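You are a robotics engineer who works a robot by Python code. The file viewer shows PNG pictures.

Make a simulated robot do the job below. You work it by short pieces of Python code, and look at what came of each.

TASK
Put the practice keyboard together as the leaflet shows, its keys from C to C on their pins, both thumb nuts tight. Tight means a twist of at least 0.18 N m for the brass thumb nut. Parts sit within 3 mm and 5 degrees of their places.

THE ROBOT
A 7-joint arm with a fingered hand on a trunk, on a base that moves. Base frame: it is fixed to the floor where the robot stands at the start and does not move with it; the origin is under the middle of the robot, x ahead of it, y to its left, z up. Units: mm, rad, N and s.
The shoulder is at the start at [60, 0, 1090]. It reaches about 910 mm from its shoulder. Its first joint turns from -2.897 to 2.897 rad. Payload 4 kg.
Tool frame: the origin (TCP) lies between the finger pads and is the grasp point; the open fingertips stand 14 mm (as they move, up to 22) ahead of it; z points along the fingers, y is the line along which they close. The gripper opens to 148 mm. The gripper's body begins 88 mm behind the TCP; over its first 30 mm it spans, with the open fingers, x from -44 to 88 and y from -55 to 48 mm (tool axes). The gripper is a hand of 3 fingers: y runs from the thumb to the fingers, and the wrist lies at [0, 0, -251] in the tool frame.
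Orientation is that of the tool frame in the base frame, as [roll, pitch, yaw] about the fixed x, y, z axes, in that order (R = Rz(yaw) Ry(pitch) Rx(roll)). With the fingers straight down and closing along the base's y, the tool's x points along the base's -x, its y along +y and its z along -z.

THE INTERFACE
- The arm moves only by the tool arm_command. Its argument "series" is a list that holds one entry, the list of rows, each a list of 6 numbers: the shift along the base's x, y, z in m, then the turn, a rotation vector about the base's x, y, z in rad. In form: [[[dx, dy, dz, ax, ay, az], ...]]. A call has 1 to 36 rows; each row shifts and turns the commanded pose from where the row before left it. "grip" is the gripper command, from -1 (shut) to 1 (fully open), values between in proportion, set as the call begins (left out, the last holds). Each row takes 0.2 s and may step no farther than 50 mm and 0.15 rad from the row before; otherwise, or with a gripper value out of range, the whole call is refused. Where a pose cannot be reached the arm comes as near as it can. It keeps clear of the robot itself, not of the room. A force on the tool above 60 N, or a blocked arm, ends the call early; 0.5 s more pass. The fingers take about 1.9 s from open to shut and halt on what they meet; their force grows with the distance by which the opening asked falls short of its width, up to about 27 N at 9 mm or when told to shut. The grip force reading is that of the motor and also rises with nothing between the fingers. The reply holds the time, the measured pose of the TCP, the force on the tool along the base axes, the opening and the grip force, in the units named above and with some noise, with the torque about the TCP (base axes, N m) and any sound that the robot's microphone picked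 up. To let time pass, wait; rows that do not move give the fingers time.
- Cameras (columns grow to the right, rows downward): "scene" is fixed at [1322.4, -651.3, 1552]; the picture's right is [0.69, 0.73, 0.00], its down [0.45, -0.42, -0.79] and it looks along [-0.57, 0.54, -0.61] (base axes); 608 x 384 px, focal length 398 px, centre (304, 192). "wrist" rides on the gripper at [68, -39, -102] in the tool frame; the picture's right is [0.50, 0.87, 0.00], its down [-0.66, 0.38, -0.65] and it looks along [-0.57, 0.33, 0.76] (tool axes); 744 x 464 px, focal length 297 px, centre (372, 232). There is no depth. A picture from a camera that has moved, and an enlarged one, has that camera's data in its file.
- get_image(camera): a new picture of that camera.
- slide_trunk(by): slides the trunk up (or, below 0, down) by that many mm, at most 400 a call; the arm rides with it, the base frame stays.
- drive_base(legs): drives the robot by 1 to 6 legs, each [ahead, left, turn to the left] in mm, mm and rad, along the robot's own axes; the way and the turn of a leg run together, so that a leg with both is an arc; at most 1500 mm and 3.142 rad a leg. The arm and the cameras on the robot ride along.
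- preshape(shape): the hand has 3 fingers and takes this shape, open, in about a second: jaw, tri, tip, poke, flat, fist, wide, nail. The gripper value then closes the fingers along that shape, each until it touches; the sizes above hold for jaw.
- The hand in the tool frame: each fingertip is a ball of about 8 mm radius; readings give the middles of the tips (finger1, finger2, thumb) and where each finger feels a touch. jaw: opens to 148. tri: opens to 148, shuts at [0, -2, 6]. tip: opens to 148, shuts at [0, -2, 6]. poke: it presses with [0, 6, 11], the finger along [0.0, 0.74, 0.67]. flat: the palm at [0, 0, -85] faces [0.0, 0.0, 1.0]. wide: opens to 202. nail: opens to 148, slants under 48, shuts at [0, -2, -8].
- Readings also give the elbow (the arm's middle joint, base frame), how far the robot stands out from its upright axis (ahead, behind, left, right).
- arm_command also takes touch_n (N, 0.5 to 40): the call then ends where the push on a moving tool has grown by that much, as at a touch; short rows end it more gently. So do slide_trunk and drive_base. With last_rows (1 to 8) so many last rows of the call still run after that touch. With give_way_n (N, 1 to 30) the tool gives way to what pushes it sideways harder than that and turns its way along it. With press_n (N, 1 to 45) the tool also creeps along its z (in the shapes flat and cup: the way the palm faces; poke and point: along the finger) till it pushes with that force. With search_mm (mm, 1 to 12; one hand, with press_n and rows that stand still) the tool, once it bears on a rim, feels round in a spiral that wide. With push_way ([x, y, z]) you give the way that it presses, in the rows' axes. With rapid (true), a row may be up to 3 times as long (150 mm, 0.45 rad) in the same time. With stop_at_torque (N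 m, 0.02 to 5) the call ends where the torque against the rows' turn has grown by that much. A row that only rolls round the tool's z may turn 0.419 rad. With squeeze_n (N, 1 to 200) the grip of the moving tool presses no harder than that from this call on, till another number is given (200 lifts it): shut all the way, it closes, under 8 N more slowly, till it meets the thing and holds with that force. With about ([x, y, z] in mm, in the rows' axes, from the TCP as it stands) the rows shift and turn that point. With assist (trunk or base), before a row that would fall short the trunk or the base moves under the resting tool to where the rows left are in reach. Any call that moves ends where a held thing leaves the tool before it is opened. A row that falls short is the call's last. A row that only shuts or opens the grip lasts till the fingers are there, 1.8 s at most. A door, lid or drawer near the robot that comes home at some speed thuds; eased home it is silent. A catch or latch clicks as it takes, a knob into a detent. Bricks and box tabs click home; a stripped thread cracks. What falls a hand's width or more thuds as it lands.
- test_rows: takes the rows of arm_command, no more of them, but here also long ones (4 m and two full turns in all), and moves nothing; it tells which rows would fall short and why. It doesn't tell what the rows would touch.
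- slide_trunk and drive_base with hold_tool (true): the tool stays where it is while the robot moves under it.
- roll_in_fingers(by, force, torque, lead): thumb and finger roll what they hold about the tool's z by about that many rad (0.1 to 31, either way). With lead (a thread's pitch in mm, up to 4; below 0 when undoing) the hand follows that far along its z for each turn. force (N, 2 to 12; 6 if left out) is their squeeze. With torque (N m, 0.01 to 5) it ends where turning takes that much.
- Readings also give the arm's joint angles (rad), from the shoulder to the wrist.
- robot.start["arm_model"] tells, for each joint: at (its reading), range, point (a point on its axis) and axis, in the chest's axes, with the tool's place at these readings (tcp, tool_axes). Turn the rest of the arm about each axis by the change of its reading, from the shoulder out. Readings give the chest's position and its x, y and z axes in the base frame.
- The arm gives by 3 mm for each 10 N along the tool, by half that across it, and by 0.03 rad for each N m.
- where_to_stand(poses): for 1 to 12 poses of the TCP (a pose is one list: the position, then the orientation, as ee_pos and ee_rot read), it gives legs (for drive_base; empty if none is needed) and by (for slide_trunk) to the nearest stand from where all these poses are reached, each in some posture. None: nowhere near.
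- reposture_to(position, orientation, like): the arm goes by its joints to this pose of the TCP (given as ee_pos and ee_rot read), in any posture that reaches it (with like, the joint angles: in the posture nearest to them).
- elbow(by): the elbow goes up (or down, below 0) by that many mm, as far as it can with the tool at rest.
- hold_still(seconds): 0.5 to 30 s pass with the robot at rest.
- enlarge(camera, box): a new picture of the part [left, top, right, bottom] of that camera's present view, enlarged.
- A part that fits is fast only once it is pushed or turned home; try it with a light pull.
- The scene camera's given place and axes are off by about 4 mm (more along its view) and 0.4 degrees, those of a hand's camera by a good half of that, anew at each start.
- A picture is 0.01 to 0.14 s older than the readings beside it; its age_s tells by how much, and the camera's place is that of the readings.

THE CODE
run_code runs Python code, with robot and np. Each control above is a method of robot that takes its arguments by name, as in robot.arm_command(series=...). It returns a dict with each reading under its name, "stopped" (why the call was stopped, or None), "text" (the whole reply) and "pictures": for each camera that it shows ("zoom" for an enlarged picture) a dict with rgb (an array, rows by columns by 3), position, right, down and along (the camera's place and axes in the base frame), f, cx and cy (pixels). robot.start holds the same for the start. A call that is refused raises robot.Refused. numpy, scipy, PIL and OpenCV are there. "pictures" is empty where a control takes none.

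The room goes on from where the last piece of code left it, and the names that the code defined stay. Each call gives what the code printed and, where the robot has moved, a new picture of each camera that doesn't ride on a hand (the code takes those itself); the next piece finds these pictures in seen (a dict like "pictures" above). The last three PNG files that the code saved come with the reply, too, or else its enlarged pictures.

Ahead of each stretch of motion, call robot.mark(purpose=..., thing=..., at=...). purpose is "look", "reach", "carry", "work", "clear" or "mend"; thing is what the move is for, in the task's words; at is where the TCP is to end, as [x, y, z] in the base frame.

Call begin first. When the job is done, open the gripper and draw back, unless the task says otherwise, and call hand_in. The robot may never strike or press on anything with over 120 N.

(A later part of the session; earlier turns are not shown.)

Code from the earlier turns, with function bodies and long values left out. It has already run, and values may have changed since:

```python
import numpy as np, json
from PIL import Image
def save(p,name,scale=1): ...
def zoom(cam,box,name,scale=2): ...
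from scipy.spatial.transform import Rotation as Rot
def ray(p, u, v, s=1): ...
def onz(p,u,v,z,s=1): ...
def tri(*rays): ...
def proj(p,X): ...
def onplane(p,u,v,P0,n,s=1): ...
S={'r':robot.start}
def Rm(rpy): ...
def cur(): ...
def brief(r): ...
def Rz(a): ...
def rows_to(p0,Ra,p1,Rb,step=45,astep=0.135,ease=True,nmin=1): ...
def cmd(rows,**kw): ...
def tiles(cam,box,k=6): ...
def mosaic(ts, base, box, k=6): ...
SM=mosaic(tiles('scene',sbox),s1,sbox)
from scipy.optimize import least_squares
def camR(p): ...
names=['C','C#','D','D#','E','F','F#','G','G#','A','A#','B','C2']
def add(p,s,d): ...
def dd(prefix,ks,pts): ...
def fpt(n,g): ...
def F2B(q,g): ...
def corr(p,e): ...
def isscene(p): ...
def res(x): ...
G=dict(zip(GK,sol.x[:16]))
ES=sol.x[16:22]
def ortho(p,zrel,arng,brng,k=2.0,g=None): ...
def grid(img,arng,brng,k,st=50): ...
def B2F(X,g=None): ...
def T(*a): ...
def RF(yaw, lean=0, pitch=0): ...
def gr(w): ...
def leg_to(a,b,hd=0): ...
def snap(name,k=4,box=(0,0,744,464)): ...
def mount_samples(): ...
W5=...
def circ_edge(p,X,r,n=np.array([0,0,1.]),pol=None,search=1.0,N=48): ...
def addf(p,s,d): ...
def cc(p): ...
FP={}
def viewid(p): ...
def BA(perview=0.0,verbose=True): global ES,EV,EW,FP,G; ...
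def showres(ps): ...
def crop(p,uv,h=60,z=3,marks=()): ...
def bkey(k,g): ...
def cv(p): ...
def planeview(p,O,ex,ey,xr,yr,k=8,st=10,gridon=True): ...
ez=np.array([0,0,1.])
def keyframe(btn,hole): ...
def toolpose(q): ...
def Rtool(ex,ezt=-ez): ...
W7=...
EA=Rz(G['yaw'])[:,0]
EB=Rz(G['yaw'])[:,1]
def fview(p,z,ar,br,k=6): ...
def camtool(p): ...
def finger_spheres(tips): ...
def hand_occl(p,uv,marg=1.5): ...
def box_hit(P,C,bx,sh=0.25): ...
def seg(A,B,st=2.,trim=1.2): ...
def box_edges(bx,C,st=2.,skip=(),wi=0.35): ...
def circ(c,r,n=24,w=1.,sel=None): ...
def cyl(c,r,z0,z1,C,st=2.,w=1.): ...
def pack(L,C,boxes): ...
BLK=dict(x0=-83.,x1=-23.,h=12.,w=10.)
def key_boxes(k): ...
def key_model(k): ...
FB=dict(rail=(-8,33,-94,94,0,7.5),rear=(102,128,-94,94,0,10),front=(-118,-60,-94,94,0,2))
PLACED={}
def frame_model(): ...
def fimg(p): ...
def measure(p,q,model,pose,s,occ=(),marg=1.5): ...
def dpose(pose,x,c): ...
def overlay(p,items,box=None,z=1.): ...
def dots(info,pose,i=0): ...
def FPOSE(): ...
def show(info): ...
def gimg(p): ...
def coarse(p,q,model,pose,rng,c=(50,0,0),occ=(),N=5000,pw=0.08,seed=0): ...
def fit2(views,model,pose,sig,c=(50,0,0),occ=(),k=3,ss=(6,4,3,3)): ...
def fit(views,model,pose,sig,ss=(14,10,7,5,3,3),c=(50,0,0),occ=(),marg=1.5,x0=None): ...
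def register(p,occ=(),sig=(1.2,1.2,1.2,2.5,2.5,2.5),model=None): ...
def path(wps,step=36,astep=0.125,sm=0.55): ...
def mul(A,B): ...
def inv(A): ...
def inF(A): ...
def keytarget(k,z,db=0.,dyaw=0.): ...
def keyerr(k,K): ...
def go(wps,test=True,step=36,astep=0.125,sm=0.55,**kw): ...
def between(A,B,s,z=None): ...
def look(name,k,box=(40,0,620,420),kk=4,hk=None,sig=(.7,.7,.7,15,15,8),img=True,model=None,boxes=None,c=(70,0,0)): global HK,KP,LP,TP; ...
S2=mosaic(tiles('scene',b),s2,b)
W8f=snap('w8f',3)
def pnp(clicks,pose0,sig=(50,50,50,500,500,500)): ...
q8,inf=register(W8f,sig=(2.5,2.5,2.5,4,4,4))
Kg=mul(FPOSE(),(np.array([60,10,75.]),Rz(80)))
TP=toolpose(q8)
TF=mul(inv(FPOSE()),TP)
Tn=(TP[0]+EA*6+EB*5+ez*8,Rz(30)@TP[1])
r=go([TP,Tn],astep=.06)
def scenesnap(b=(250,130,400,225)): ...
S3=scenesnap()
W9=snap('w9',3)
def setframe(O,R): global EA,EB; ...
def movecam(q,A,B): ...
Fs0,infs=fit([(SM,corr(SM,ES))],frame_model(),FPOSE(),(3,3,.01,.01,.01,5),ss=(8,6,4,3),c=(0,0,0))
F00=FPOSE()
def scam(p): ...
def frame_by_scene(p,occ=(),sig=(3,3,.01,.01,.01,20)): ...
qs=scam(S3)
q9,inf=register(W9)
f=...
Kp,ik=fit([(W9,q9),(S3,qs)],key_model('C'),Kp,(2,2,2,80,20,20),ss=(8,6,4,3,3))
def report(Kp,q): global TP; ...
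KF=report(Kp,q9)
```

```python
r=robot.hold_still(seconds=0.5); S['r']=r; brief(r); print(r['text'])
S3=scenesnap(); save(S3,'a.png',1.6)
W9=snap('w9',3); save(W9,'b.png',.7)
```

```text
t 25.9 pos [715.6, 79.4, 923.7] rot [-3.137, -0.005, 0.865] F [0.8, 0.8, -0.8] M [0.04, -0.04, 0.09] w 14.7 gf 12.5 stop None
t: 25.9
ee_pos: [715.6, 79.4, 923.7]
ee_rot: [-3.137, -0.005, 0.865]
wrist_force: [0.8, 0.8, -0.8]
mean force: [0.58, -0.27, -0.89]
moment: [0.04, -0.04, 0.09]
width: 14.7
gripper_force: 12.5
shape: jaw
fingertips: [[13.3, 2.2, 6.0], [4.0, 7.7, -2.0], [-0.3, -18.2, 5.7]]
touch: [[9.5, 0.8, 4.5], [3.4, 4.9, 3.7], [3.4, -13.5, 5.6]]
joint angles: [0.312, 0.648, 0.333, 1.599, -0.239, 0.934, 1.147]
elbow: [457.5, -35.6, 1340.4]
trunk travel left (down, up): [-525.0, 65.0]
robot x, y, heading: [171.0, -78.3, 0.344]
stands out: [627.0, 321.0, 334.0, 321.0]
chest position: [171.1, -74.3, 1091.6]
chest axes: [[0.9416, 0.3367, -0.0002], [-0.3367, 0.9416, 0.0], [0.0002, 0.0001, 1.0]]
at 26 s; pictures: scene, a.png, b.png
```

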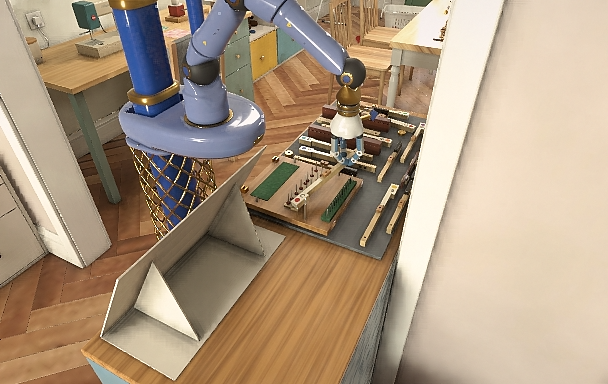

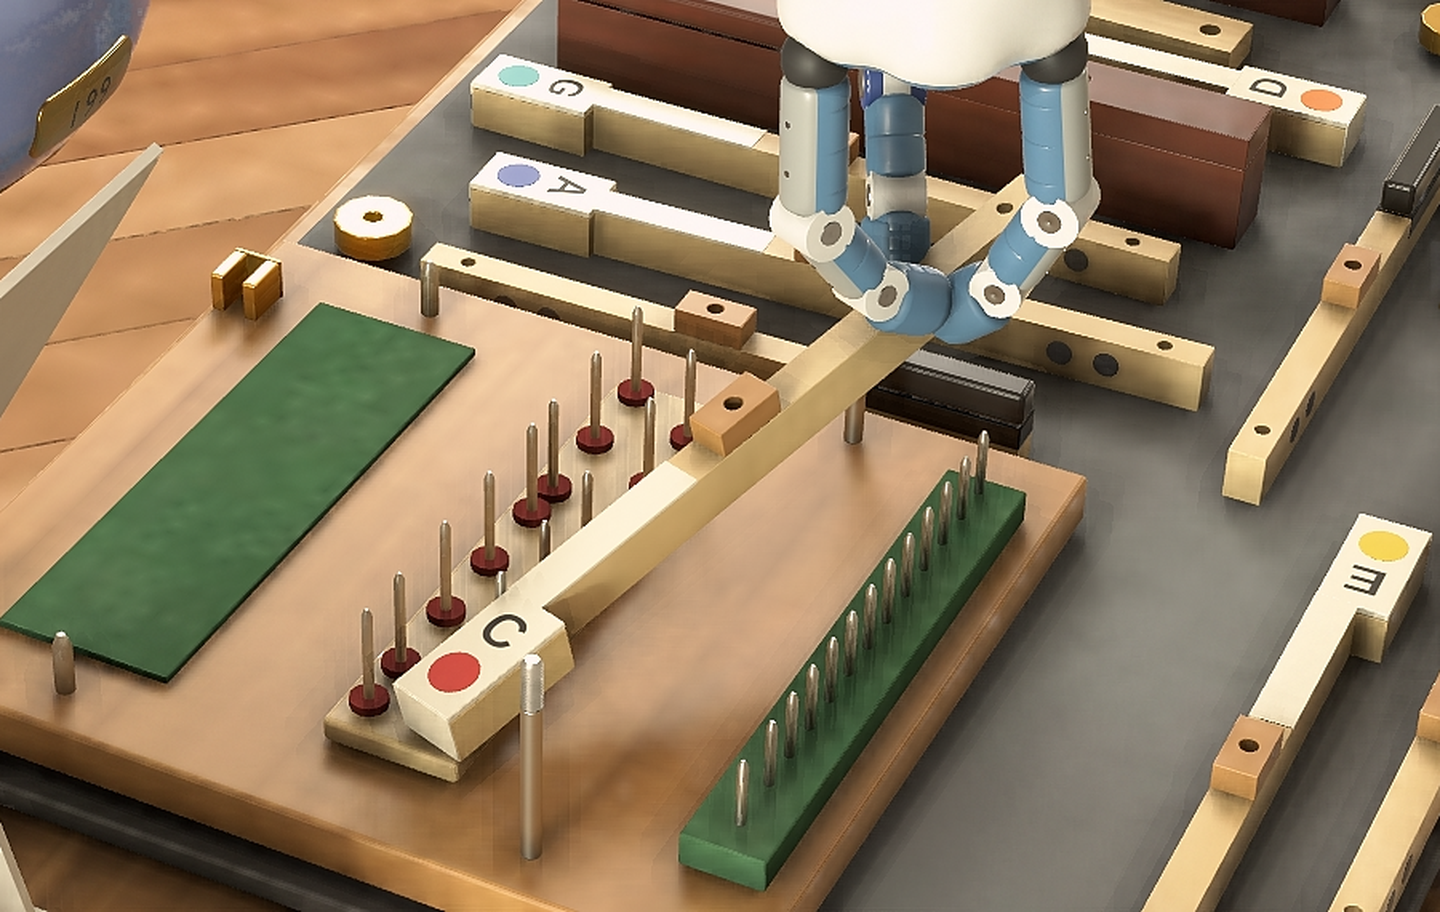

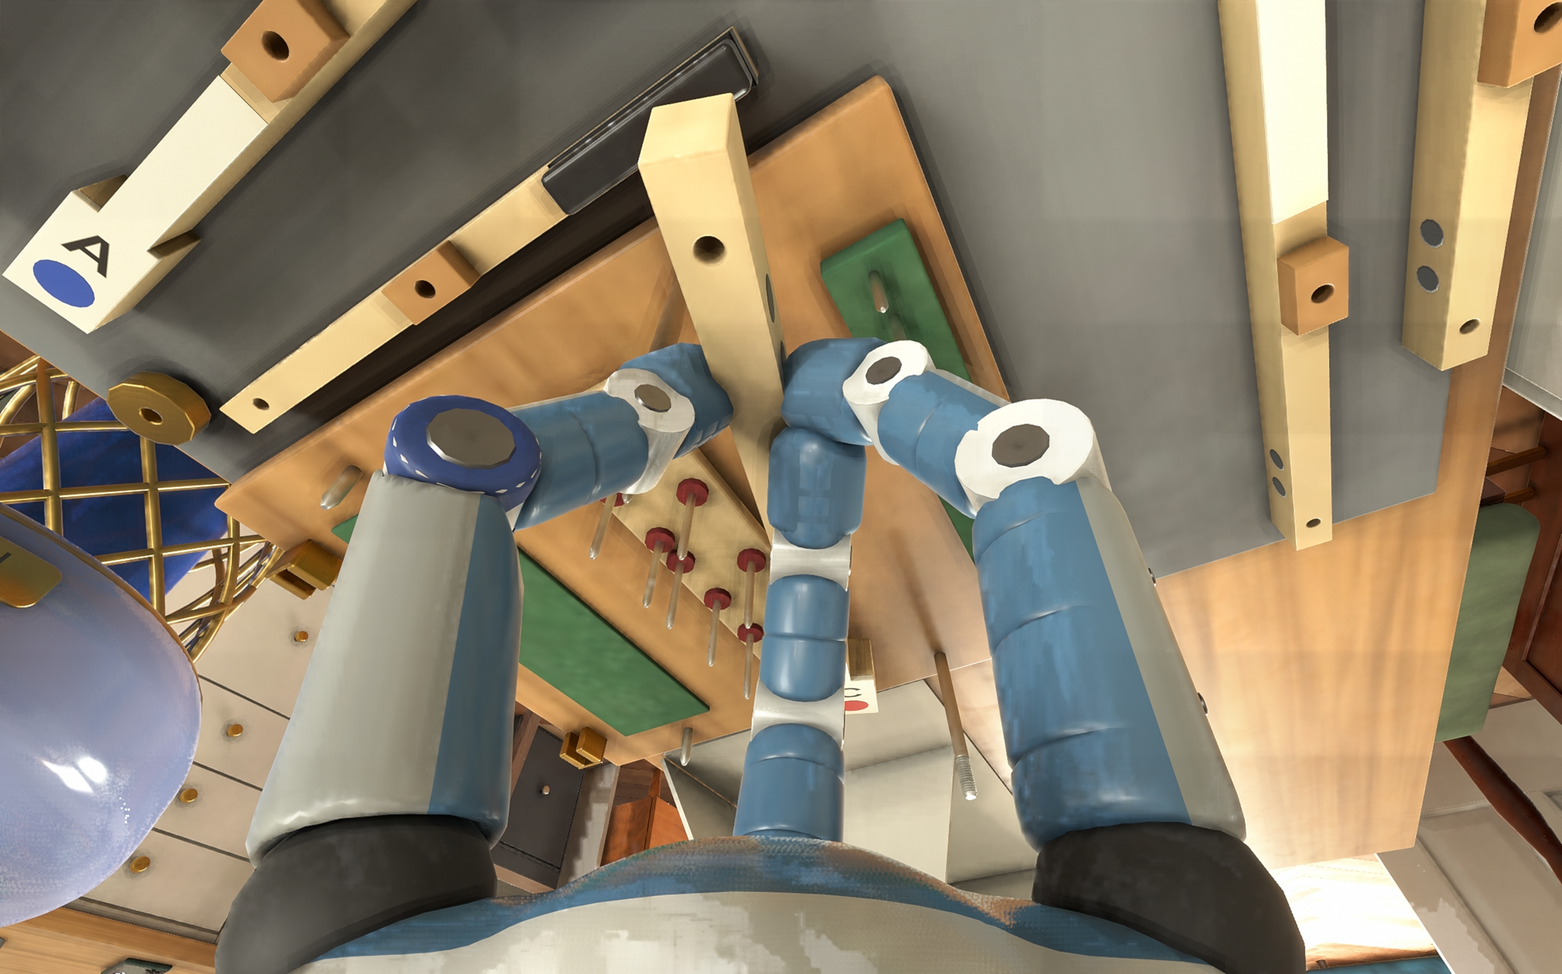

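```python
qs=scam(S3); q9,inf=register(W9); print(show(inf))
Kp,f=pnp([(qs,(0,0,9),np.array((733,403))/1.6),(qs,(-117,-4.7,.5),np.array((453,672))/1.6),(qs,(115,0,0),np.array((1004,208))/1.6),(q9,(115,0,0),np.array((709,249))/.7),(q9,(-117,-4.7,.5),np.array((853,706))/.7),(q9,(98,-6.55,-9),np.array((769,297))/.7),(qs,(-130,-15.95,-18),np.array((458,763))/1.6)],Kp); print(f)
Kp,ik=fit([(W9,q9),(S3,qs)],key_model('C'),Kp,(2,2,2,80,20,20),ss=(8,6,4,3,3)); print(show(ik))
KF=report(Kp,q9)
for k in names[6:]: print(k,KF[1].T@(np.array([25 if '#' in k else 0,bkey(k,G),41.5])-KF[0]),end=';')
Image.fromarray(overlay(S3,dots(ik,Kp,1),(200,80,750,520),2)).save('a.png')
```

```text
x [-0.98  0.78  1.    0.48 -1.25 -0.4 ] sd [0.26 0.29 0.37 1.58 1.48 0.88] n 480 med 0.54 inl 0.78
[ 0.56  0.49  1.12 -0.28  0.1   1.18  0.14  0.48 -1.18  0.39 -0.29 -0.07  1.19 -0.19 -0.11 -0.04 -0.2  -0.88 -0.08  0.01]
x [  0.05  -0.08   0.28 -11.89  -2.68  -0.85] sd [0.07 0.04 0.09 3.59 0.73 0.45] n 901 med 0.53 inl 0.79
[61.14 27.18 54.85] [ -1.32 -12.82  70.41]
-130 [array([ 14.21, -86.39,   8.31]), array([ 35.36, -94.05,   8.82])]
-85 [array([ 28.92, -45.06,  18.3 ]), array([ 50.08, -52.71,  18.8 ])]
0 [array([56.72, 33.03, 37.16]), array([69.03, 28.57, 37.45])]
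80 [array([ 82.88, 106.51,  54.91]), array([ 95.19, 102.06,  55.2 ])]
130 [array([ 99.23, 152.44,  66.  ]), array([111.54, 147.99,  66.3 ])]
tool [86.19 89.71 73.52] [-179.76   -0.23   30.58]
tip [98.77 94.61 67.56] in key [ 77.07 -12.72  -4.8 ]
tip [93.55 85.1  75.5 ] in key [ 68.39 -11.23   5.36]
tip [ 76.68 105.26  67.89] in key [79.7  11.65 -4.5 ]
touch in key [75.43 -9.26 -2.81]
touch in key [68.46 -8.56 -0.43]
touch in key [79.56  5.67 -4.5 ]
F# [-36.66  26.18  -4.75];G [-57.17  45.12   0.36];G# [-61.33  17.05   0.66];A [-81.84  35.98   5.76];A# [-86.     7.91   6.06];B [-106.51   26.85   11.17];C2 [-123.48   20.57   14.88];
at 26 s; pictures: a.png
```

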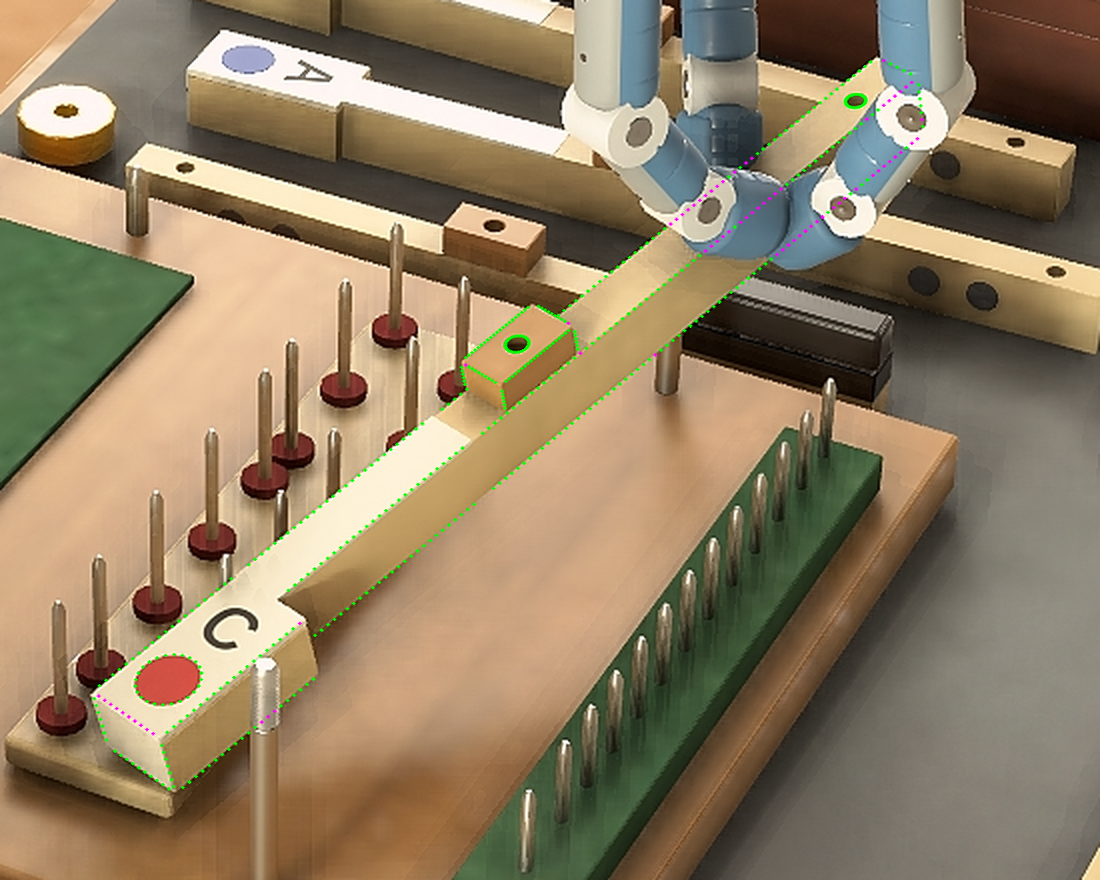

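```python
def frame_boxes():
    B=[('board',(-150,135,-124.5,124.5,-14,0))]+list(FB.items())
    for k in names:
        a=25 if '#' in k else 0; b=bkey(k,G)
        B+=[('pin '+k,(a-1.6,a+1.6,b-1.6,b+1.6,0,41.5)),('rpin '+k,(113.5,116.5,b-1.5,b+1.5,0,32))]
    for s in(1,-1):
        b=s*G['bs']; B+=[('stud',(62.2,67.8,b-2.8,b+2.8,0,67)),('dowel',(-88,-82,b-3,b+3,0,20)),('clip',(-148,-131,s*85-9,s*85+9,0,16))]
    for k in PLACED:
        if k in names: B+=[('key '+k,(b[0],b[1],b[2]+bkey(k,G),b[3]+bkey(k,G),b[4]+28,b[5]+28)) for b in key_boxes(k)]
        else: B+=[(k,b) for b in PLACED[k]]
    return [(n,FPOSE(),b) for n,b in B]
LOOSE={}
def keypose_from(k):
    O,ex,ey=keyframe(FP[k+' btn'],FP[k+' hole']); O=O-ex*(25 if k[0]=='K' else 0); O[2]=G['z']-2.6; return O,np.c_[ex,ey,ez]
for k in ('A','B','C2','D','E','G','K1','K2','K4'):
    if k+' hole' in FP: LOOSE[k]=(keypose_from(k),key_boxes(k))
def obstacles(skip=()):
    return [o for o in frame_boxes() if o[0] not in skip]+[(k,P,b) for k,(P,bs) in LOOSE.items() if k not in skip for b in bs]+[('mat',FPOSE(),(-170,300,-150,620,-40,-20.6))]
def nominal_tips(w):
    r=w/2+8; return [[.866*r,.5*r,6],[-.866*r,.5*r,6],[0,-r,6]]
def clearance(T_,tips,skip=(),n=5,extra=None):
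    sp=finger_spheres(tips); X=T_[0]+sp[:,:3]@T_[1].T; out={}
    for name,(O,R),b in obstacles(skip):
        Y=(X-O)@R; d=np.linalg.norm(np.maximum(np.maximum(np.array(b[0::2])-Y,Y-np.array(b[1::2])),0),axis=1)-sp[:,3]
        i=d.argmin(); key=name+'/'+['f1','f2','th'][i//31]; out[key]=min(out.get(key,1e9),d[i])
    return [(k,round(float(v),1)) for k,v in sorted(out.items(),key=lambda t:t[1])[:n]]
tips=S['r']['fingertips']
for da,db in((0,0),(1,12),(2,16),(0,18)):
    for dz in(-20,-35,-46.5):
        T_=(TP[0]+EA*da+EB*db+ez*dz,TP[1]); print(da,db,dz,clearance(T_,tips),clearance(T_,nominal_tips(34),n=3) if dz<-40 else '')
P4=LOOSE['K4'][0]; print(inF(P4))
O,R=P4
ims=[planeview(W9['q'],O+ez*12,R[:,0],R[:,1],(-95,45),(-15,15),8),planeview(scam(S3),O+ez*12,R[:,0],R[:,1],(-95,45),(-15,15),8)]
for k,p,sgn in(('K2',W5['q'],1),('K2',W7['q'],1),('K1',scam(SM),-1)):
    O,R=LOOSE[k][0]; sg=np.sign((p['position']-O)@R[:,1]); ims.append(planeview(p,O+R[:,1]*sg*5.5,R[:,0],ez,(-95,45),(-22,18),8))
Image.fromarray(np.vstack(ims)).save('a.png')
```

```text
0 0 -20 [('stud/th', -4.1), ('rpin C/f1', 14.0), ('rpin C#/f1', 21.2), ('rear/f1', 29.4), ('rpin D/f2', 29.5)] 
0 0 -35 [('stud/th', -4.1), ('rpin C/f1', 6.4), ('rpin C#/f2', 11.5), ('rear/f1', 14.5), ('rpin D/f2', 18.0)] 
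0 0 -46.5 [('stud/th', -4.1), ('rpin C#/f2', 2.4), ('rpin C/f1', 3.0), ('rear/f1', 3.2), ('rpin D/f2', 11.0)] [('rpin C/f1', -6.8), ('stud/th', -3.5), ('rear/f1', 2.8)]
1 12 -20 [('stud/th', 3.3), ('rpin C/f1', 19.3), ('rpin C#/f2', 28.1), ('rear/f1', 31.4), ('rpin D/f2', 36.5)] 
1 12 -35 [('stud/th', 3.3), ('rpin C/f2', 10.6), ('rpin C#/f2', 16.4), ('rear/f1', 17.6), ('board/f1', 24.3)] 
1 12 -46.5 [('rpin C/f2', 1.3), ('stud/th', 3.3), ('rear/f1', 8.6), ('rpin C#/f2', 9.1), ('board/f1', 12.8)] [('rpin C/f1', 5.2), ('rear/f1', 5.3), ('stud/th', 5.5)]
2 16 -20 [('stud/th', 6.5), ('rpin C/f1', 21.6), ('rpin C#/f2', 30.0), ('rear/f1', 32.8), ('K4/th', 35.1)] 
2 16 -35 [('stud/th', 6.5), ('rpin C/f2', 11.1), ('rpin C#/f2', 18.7), ('rear/f1', 19.7), ('K4/th', 22.6)] 
2 16 -46.5 [('rpin C/f2', 1.9), ('stud/th', 6.5), ('rear/f1', 11.7), ('rpin C#/f2', 12.1), ('board/f1', 12.8)] [('rear/f1', 8.0), ('rpin C/f1', 9.2), ('stud/th', 9.5)]
0 18 -20 [('stud/th', 6.6), ('rpin C/f1', 24.0), ('rpin C#/f2', 31.7), ('rear/f1', 33.7), ('K4/th', 34.2)] 
0 18 -35 [('stud/th', 6.6), ('rpin C/f2', 12.7), ('rpin C#/f2', 20.6), ('rear/f1', 21.1), ('K4/th', 21.3)] 
0 18 -46.5 [('rpin C/f2', 4.1), ('stud/th', 6.6), ('board/f1', 12.8), ('K4/th', 13.3), ('rear/f1', 13.6)] [('K4/th', 8.4), ('rear/f1', 9.5), ('stud/th', 10.6)]
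(array([ 25.54, 145.57,  -2.6 ]), array([   -0.  ,    -0.  , -3128.05]))
at 26 s; pictures: a.png
```

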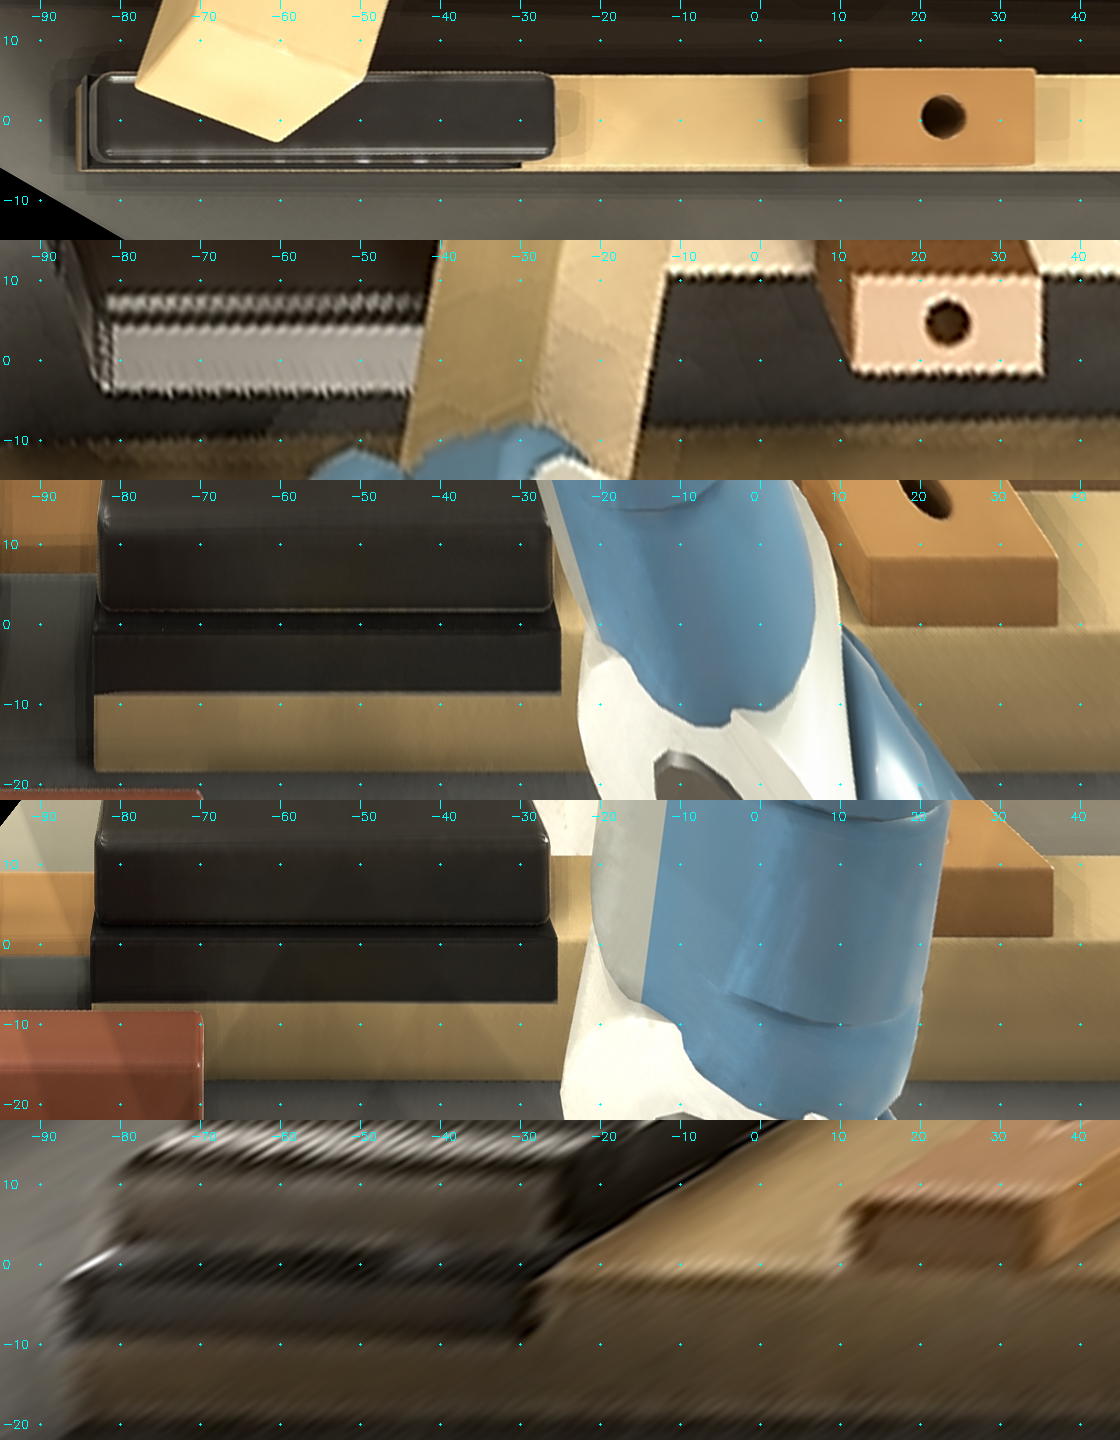

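```python
BLK.update(x0=-82.5,x1=-26,h=13.,w=10.5)
for k in LOOSE: LOOSE[k]=(LOOSE[k][0],key_boxes(k))
T1=(TP[0]+EB*18-ez*6,TP[1]); T2=(TP[0]+EB*18-ez*44.5,TP[1])
robot.mark(purpose='mend',thing='low C key',at=list(T2[0]))
r=go([TP,T1,T2],step=9); print(r['fingertips'],r.get('touch'))
S4=scenesnap((290,140,391,204)); save(S4,'a.png',2)
W10=snap('w10',3,(124,0,620,400)); save(W10,'b.png',.7)
```

```text
t 27.9 pos [709.3, 98.6, 880.4] rot [-3.137, -0.002, 0.865] F [0.1, 0.4, 1.5] M [-0.12, -0.02, 0.08] w 15.0 gf 12.0 stop None
   rows 8 joints [0.257, 0.721, 0.302, 1.623, -0.26, 0.838, 1.199]
[[13.7, -1.2, 4.9], [6.3, 7.4, -4.0], [-0.5, -18.8, 6.3]] [[9.3, -1.6, 4.9], [4.5, 4.7, 2.9], [2.6, -14.8, 5.7]]
at 28 s; pictures: scene, a.png, b.png
```

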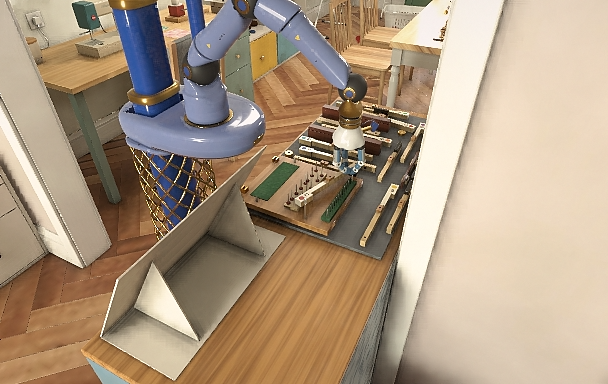

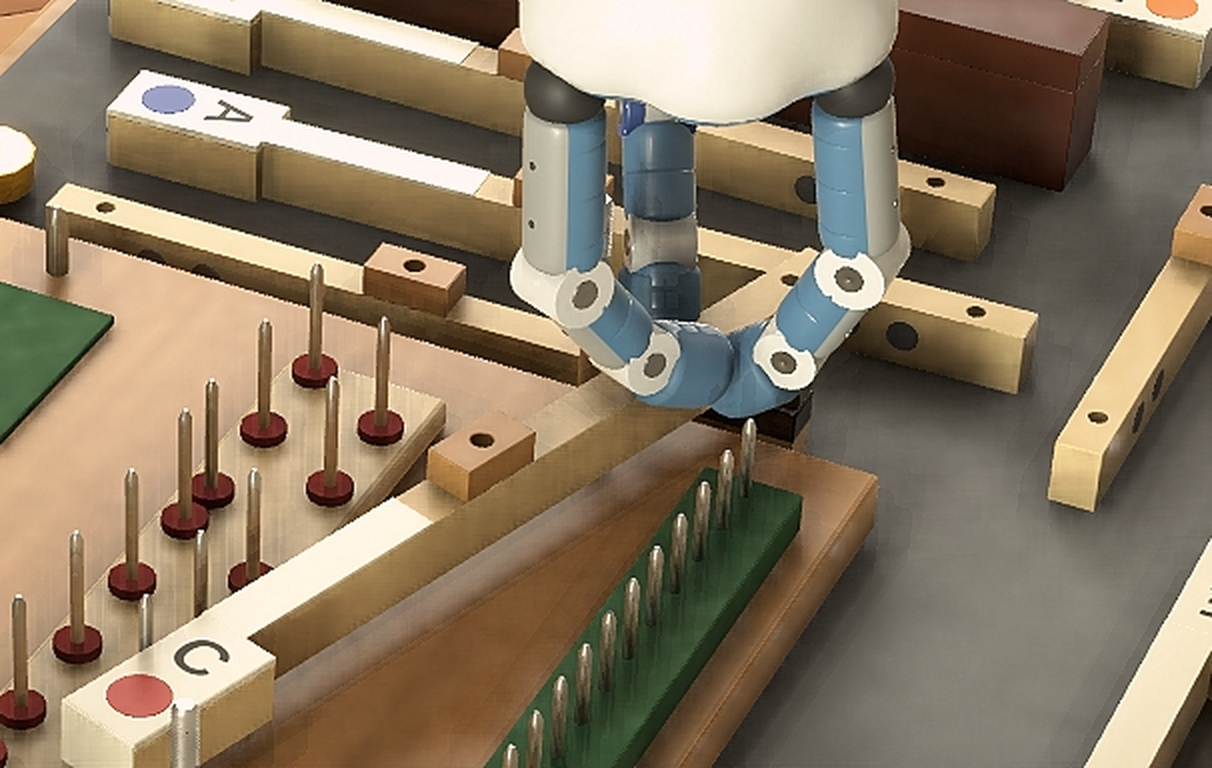

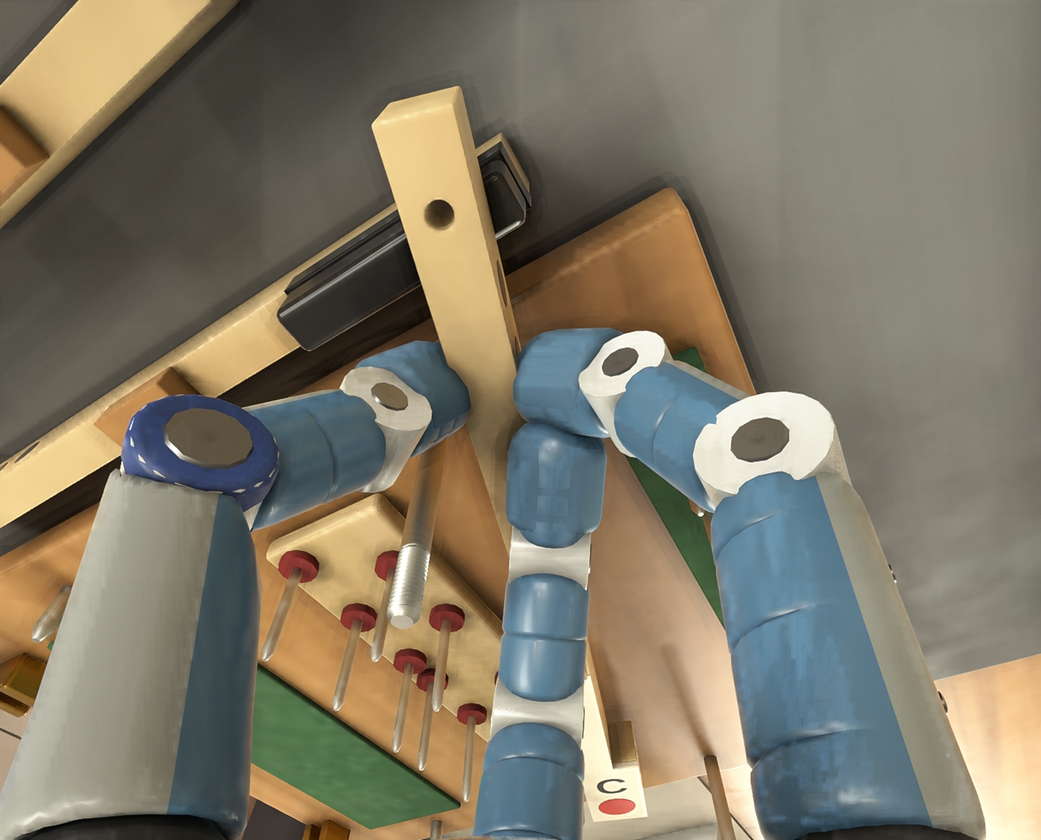

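```python
qs=scam(S4); q10,inf=register(W10); print(show(inf))
Kp,f=pnp([(qs,(0,0,9),np.array((481,440))/2),(qs,(-117,-4.7,.5),np.array((139,695))/2),(qs,(115,0,0),np.array((791,280))/2),(q10,(115,0,0),np.array((439,214))/.7),(q10,(-117,-4.7,.5),np.array((617,807))/.7),(q10,(130,6.55,0),np.array((372,126))/.7)],Kp); print(f)
Kp,ik=fit([(W10,q10),(S4,qs)],key_model('C'),Kp,(2,2,2,80,20,20),ss=(8,6,4,3,3)); print(show(ik))
KF=report(Kp,q10)
```

```text
x [-0.62  0.9   0.02  0.59 -0.75  1.51] sd [0.29 0.26 0.45 1.34 1.48 1.1 ] n 415 med 0.60 inl 0.79
[ 0.29  0.55  0.24 -0.14 -0.67  1.8   1.49  2.21 -0.17  0.06 -1.51 -1.9   0.18  0.12 -0.83  0.09  0.46  0.07]
x [ 0.26 -0.07  0.52 -1.42 -6.16 -1.53] sd [0.05 0.05 0.1  3.81 1.33 0.83] n 698 med 0.43 inl 0.86
[63.94 44.53 27.83] [ 1.03  0.15 72.25]
-130 [array([ 17.75, -77.23,  10.29]), array([ 39.17, -84.09,   9.88])]
-85 [array([ 31.47, -34.37,  10.17]), array([ 52.89, -41.23,   9.77])]
0 [array([57.38, 46.58,  9.95]), array([69.86, 42.59,  9.72])]
80 [array([ 81.77, 122.77,   9.75]), array([ 94.25, 118.78,   9.51])]
130 [array([ 97.01, 170.39,   9.62]), array([109.49, 166.4 ,   9.38])]
tool [ 86.93 107.6   29.48] [-179.79   -0.08   30.51]
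tip [ 98.13 115.61  24.61] in key [ 78.13 -10.94  -2.83]
tip [ 96.12 104.41  33.46] in key [ 66.83 -12.29   6.03]
tip [ 76.95 123.57  23.25] in key [79.26 11.63 -4.58]
touch in key [75.11 -7.71 -2.9 ]
touch in key [67.32 -9.18 -0.92]
touch in key [78.9   6.59 -3.91]
at 28 s; pictures: none, as the robot has not moved
```

```python
print(clearance(TP,nominal_tips(32)))
robot.mark(purpose='mend',thing='low C key',at=list(TP[0]))
r=cmd([[0]*6],grip=gr(32)); print(r['fingertips'])
Kl=(Kp[0],Kp[1]); 
def grasp_pose(K,x,flip=False,depth=4.8,yoff=6.2,roll=0.):
    ex=K[1][:,0].copy(); ex[2]=0; ex/=np.linalg.norm(ex)
    R=Rtool(-ex if flip else ex); R=Rot.from_rotvec(ex*np.radians(roll)).as_matrix()@R
    return K[0]+K[1][:,0]*x-ez*depth-R[:,2]*5.5+R[:,1]*yoff,R
Tg=grasp_pose(Kl,44)
LOOSE['C']=(Kl,key_boxes('C'))
Th=(Tg[0]+ez*32,Tg[1])
wps=[TP,(TP[0]+ez*58,TP[1]),(Tg[0]+ez*60,Tg[1]),Th]
def pathclear(wps,tips,skip=(),n=4,**kw):
    rows=path(wps,**kw); p,R=np.array(wps[0][0],float),wps[0][1]; out={}
    for row in rows:
        for _ in range(3):
            p=p+np.array(row[:3])*1000/3; R=Rot.from_rotvec(np.array(row[3:])/3).as_matrix()@R
            for k,v in clearance((p,R),tips,skip,8): out[k]=min(out.get(k,1e9),v)
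    return sorted(out.items(),key=lambda t:t[1])[:n]
print(pathclear(wps,nominal_tips(32),step=22),clearance(Tg,nominal_tips(32)))
W11=snap('w11',2,(124,0,620,400)); save(W11,'b.png')
```

```text
[('K4/th', 10.0), ('stud/th', 10.1), ('rpin C/f1', 11.0), ('rear/f1', 11.0), ('board/f2', 15.1)]
t 29.4 pos [710.9, 98.4, 881.3] rot [-3.14, -0.004, 0.876] F [2.6, -0.6, 4.2] M [-0.16, -0.01, 0.29] w 36.7 gf 11.8 stop None
[[16.8, 9.5, 4.3], [-13.0, 18.1, 3.1], [0.1, -30.0, 5.9]]
[('C/f2', -8.3), ('stud/th', 5.1), ('rpin C/f1', 11.1), ('K4/th', 12.8)] [('C/th', 2.9), ('stud/th', 5.3), ('rear/f1', 5.8), ('C/f2', 7.3), ('rpin C/f1', 9.1)]
at 29 s; pictures: scene, b.png
```

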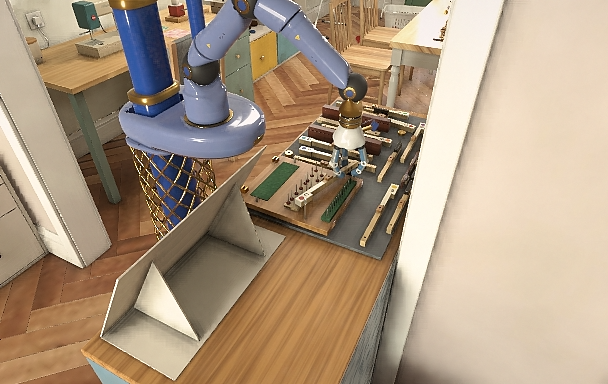

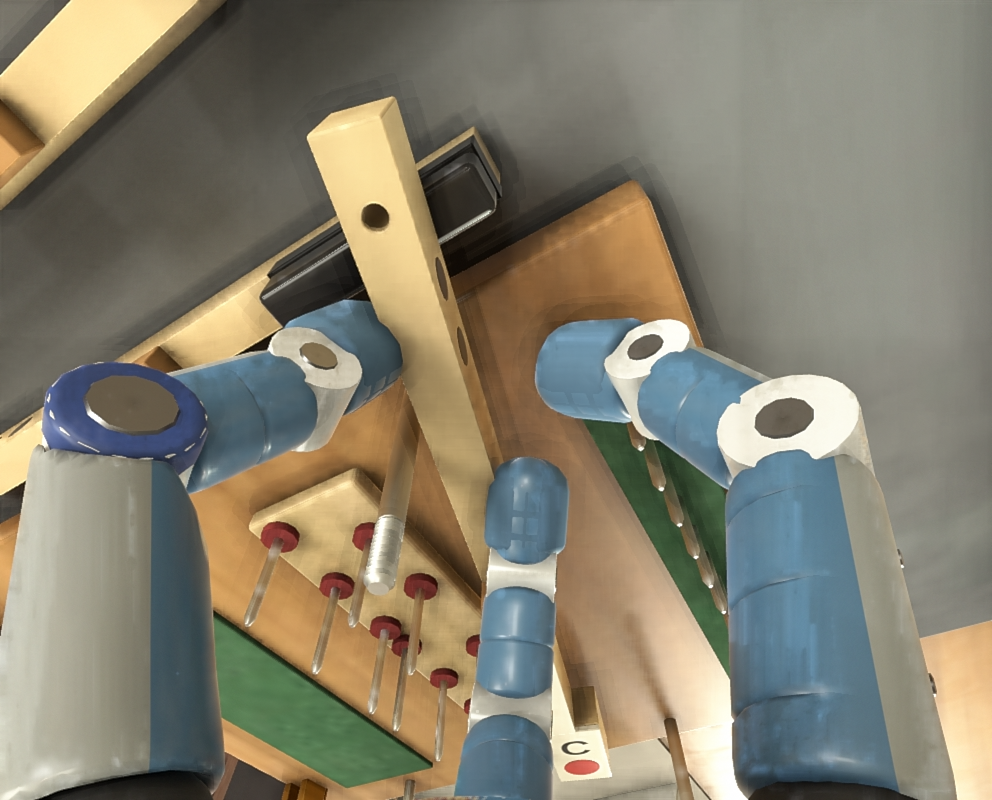

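```python
print(S['r']['text'])
W11=snap('w11',3,(124,0,620,400)); S5=scenesnap((290,140,391,204))
q11,inf=register(W11); print(show(inf))
Kp,f=pnp([(q11,(115,0,0),np.array((375,216))*1.5),(q11,(-117,-4.7,.5),np.array((582,767))*1.5),(q11,(130,6.55,0),np.array((309,135))*1.5),(q11,(98,-6.55,-9),np.array((441,278))*1.5),(q11,(82,-6.55,-9),np.array((462,346))*1.5)],Kp,sig=(20,20,1,200,10,200)); print(f)
Kp,ik=fit([(W11,q11),(S5,scam(S5))],key_model('C'),Kp,(2,2,2,80,20,20),ss=(8,6,4,3,3)); print(show(ik))
KF=report(Kp,q11); print('stud in key',KF[1].T@(np.array([65,G['bs'],20])-KF[0]))
Image.fromarray(overlay(S5,dots(ik,Kp,1),None,2)).save('a.png')
```

```text
t: 29.4
ee_pos: [710.9, 98.4, 881.3]
ee_rot: [-3.14, -0.004, 0.876]
wrist_force: [2.6, -0.6, 4.2]
mean force: [1.21, 0.54, 2.57]
moment: [-0.16, -0.01, 0.29]
width: 36.7
gripper_force: 11.8
shape: jaw
fingertips: [[16.8, 9.5, 4.3], [-13.0, 18.1, 3.1], [0.1, -30.0, 5.9]]
touch: [-, [-20.1, 15.6, 2.8], [3.5, -26.2, 6.2]]
joint angles: [0.257, 0.719, 0.304, 1.621, -0.262, 0.84, 1.192]
elbow: [476.2, -23.2, 1319.6]
joints allow a turn about the tool's z of: [2.618, -4.712]
trunk travel left (down, up): [-525.0, 65.0]
robot x, y, heading: [171.0, -78.2, 0.344]
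stands out: [628.0, 321.0, 334.0, 321.0]
chest position: [171.1, -74.3, 1091.6]
chest axes: [[0.9416, 0.3368, -0.0001], [-0.3368, 0.9416, 0.0], [0.0001, 0.0, 1.0]]
x [-1.41  0.55 -0.57  1.49 -1.99  0.05] sd [0.18 0.19 0.26 1.12 1.34 0.87] n 546 med 0.59 inl 0.82
[ 2.5   1.33 -0.65  0.57 -2.74  0.36  0.92 -0.46 -0.06 -1.83 -0.07  0.28 -1.2   0.    0.87  0.17]
x [  0.25  -0.12   1.13 -12.3   -5.87   0.21] sd [0.05 0.05 0.1  3.37 1.28 0.79] n 752 med 0.40 inl 0.88
[60.07 44.66 27.97] [ 0.35  0.27 74.27]
-130 [array([ 18.38, -78.74,  10.63]), array([ 40.04, -84.84,  10.49])]
-85 [array([ 30.58, -35.43,  10.42]), array([ 52.24, -41.53,  10.28])]
0 [array([53.64, 46.39, 10.01]), array([66.24, 42.83,  9.93])]
80 [array([ 75.33, 123.39,   9.63]), array([ 87.94, 119.84,   9.55])]
130 [array([ 88.89, 171.51,   9.39]), array([101.5 , 167.96,   9.31])]
tool [ 87.76 107.05  30.09] [-179.84   -0.1    30.98]
tip [107.06 107.56  25.79] in key [ 73.3  -28.18  -1.65]
tip [85.94 84.85 26.92] in key [ 45.7  -14.    -0.75]
tip [ 72.41 132.84  24.27] in key [88.23 12.01 -3.35]
touch in key [42.24 -7.31 -0.51]
touch in key [88.1   6.92 -3.62]
stud in key [62.76 12.5  -7.74]
at 29 s; pictures: a.png
```

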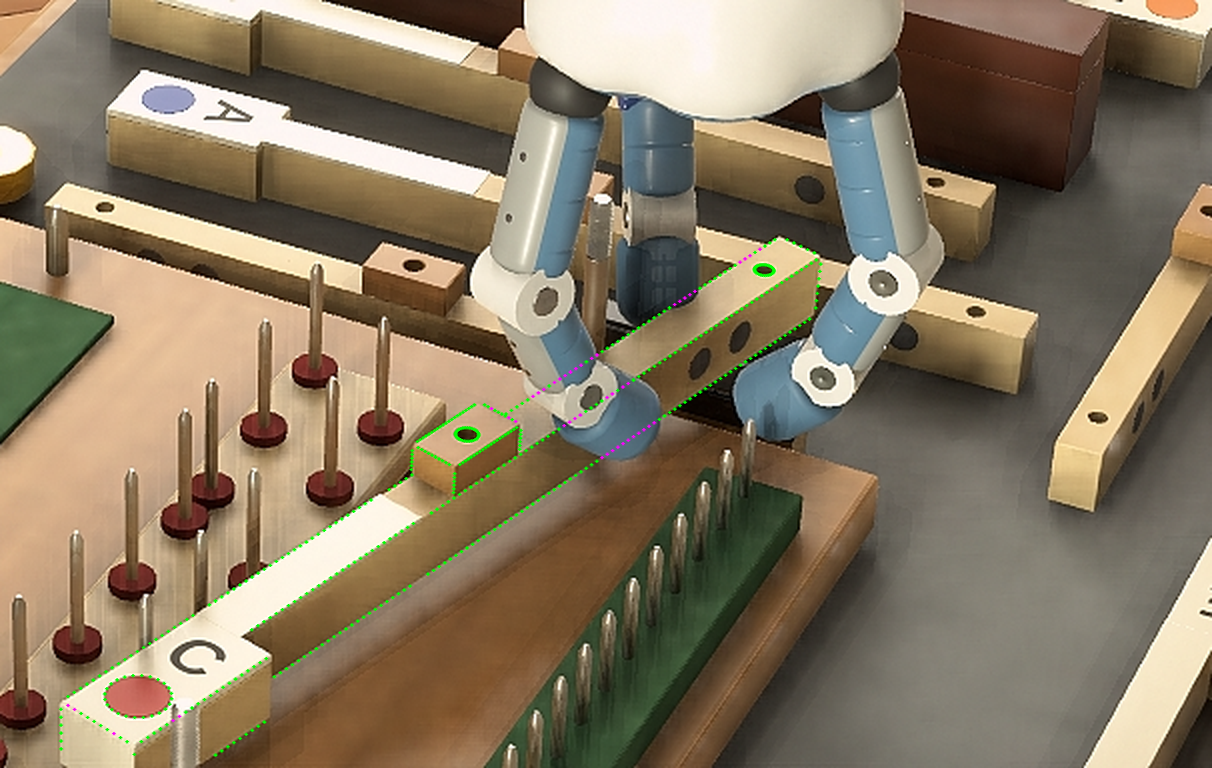

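```python
LOOSE['C']=(Kp,key_boxes('C'))
T1=(F2B([92.5,121,30.5],G),Rz(32)@TP[1])
print(clearance(T1,nominal_tips(32)))
Tg=grasp_pose(Kp,44); Th=(Tg[0]+ez*30,Tg[1])
wps=[T1,(T1[0]+ez*56,T1[1]),(Tg[0]+ez*58,Tg[1]),Th]
print(pathclear(wps,nominal_tips(32),step=22),clearance(Tg,nominal_tips(32)))
robot.mark(purpose='mend',thing='low C key',at=list(Th[0]))
r=go([TP,T1],astep=.09); print(r['fingertips'],r.get('touch'))
if abs(r['gripper_force'])<2:
    r=go(wps,step=22)
    W12=snap('w12',4,(40,0,620,420)); q12,inf=register(W12,occ=[(Kp,key_boxes('C'))]); print(show(inf))
    Kp,ik=fit2([(W12,q12)],key_model('C'),Kp,(1.5,1.5,.7,30,8,12)); print(show(ik)); KF=report(Kp,q12)
    Image.fromarray(overlay(W12,dots(ik,Kp)+dots(inf,inf['pose']),None,.6)).save('a.png')
```

```text
[('C/th', -1.8), ('K4/f1', 8.2), ('rear/f2', 8.6), ('rpin C/f2', 11.5), ('stud/th', 12.6)]
[('C/th', -1.8), ('stud/th', 3.1), ('K4/f1', 11.4), ('rear/f2', 11.7)] [('C/th', 2.9), ('C/f2', 7.3), ('stud/th', 7.3), ('rear/f1', 8.1), ('board/f1', 14.2)]
t 31.7 pos [710.3, 110.9, 881.2] rot [-3.132, -0.005, 1.403] F [0.1, 0.2, -0.6] M [-0.02, 0.01, 0.03] w 30.4 gf 0.1 stop stopped in row 8: the held thing left the tool; the commanded pose is now the measured one
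   rows 8 joints [0.326, 0.757, 0.445, 1.6, -0.382, 0.878, 0.771]
[[21.2, 11.7, 6.2], [-21.1, 12.0, 6.3], [-0.6, -24.4, 5.8]] None
t 33.5 pos [708.3, 74.4, 910.2] rot [-3.134, -0.006, 1.603] F [0.0, -0.2, -0.5] M [0.06, 0.0, 0.0] w 30.4 gf 0.2 stop None
   rows 7 joints [0.436, 0.682, 0.492, 1.642, -0.375, 0.916, 0.506]
x [0.17 0.05 0.96 0.31 0.73 0.14] sd [0.13 0.16 0.21 1.09 0.7  0.49] n 448 med 0.45 inl 0.89
x [ 0.53  0.99 -0.11 -7.2   1.14  7.57] sd [0.04 0.03 0.11 2.03 0.91 0.31] n 497 med 0.42 inl 0.88
[59.63 45.34 27.92] [-0.06  0.34 74.7 ]
-130 [array([ 19.  , -78.43,  10.68]), array([ 40.7 , -84.37,  10.7 ])]
-85 [array([ 30.87, -35.02,  10.41]), array([ 52.57, -40.96,  10.43])]
0 [array([53.3 , 46.96,  9.91]), array([65.94, 43.5 ,  9.92])]
80 [array([ 74.41, 124.12,   9.44]), array([ 87.05, 120.67,   9.45])]
130 [array([ 87.6 , 172.35,   9.14]), array([100.24, 168.89,   9.15])]
tool [76.83 86.14 59.37] [-179.59   -0.2    72.77]
tip [ 94.25 102.96  53.16] in key [ 64.56 -18.22  25.61]
tip [82.01 62.47 52.91] in key [ 22.28 -17.09  25.11]
tip [53.32 92.83 53.74] in key [43.99 18.59 26.1 ]
at 34 s; pictures: scene, a.png
```

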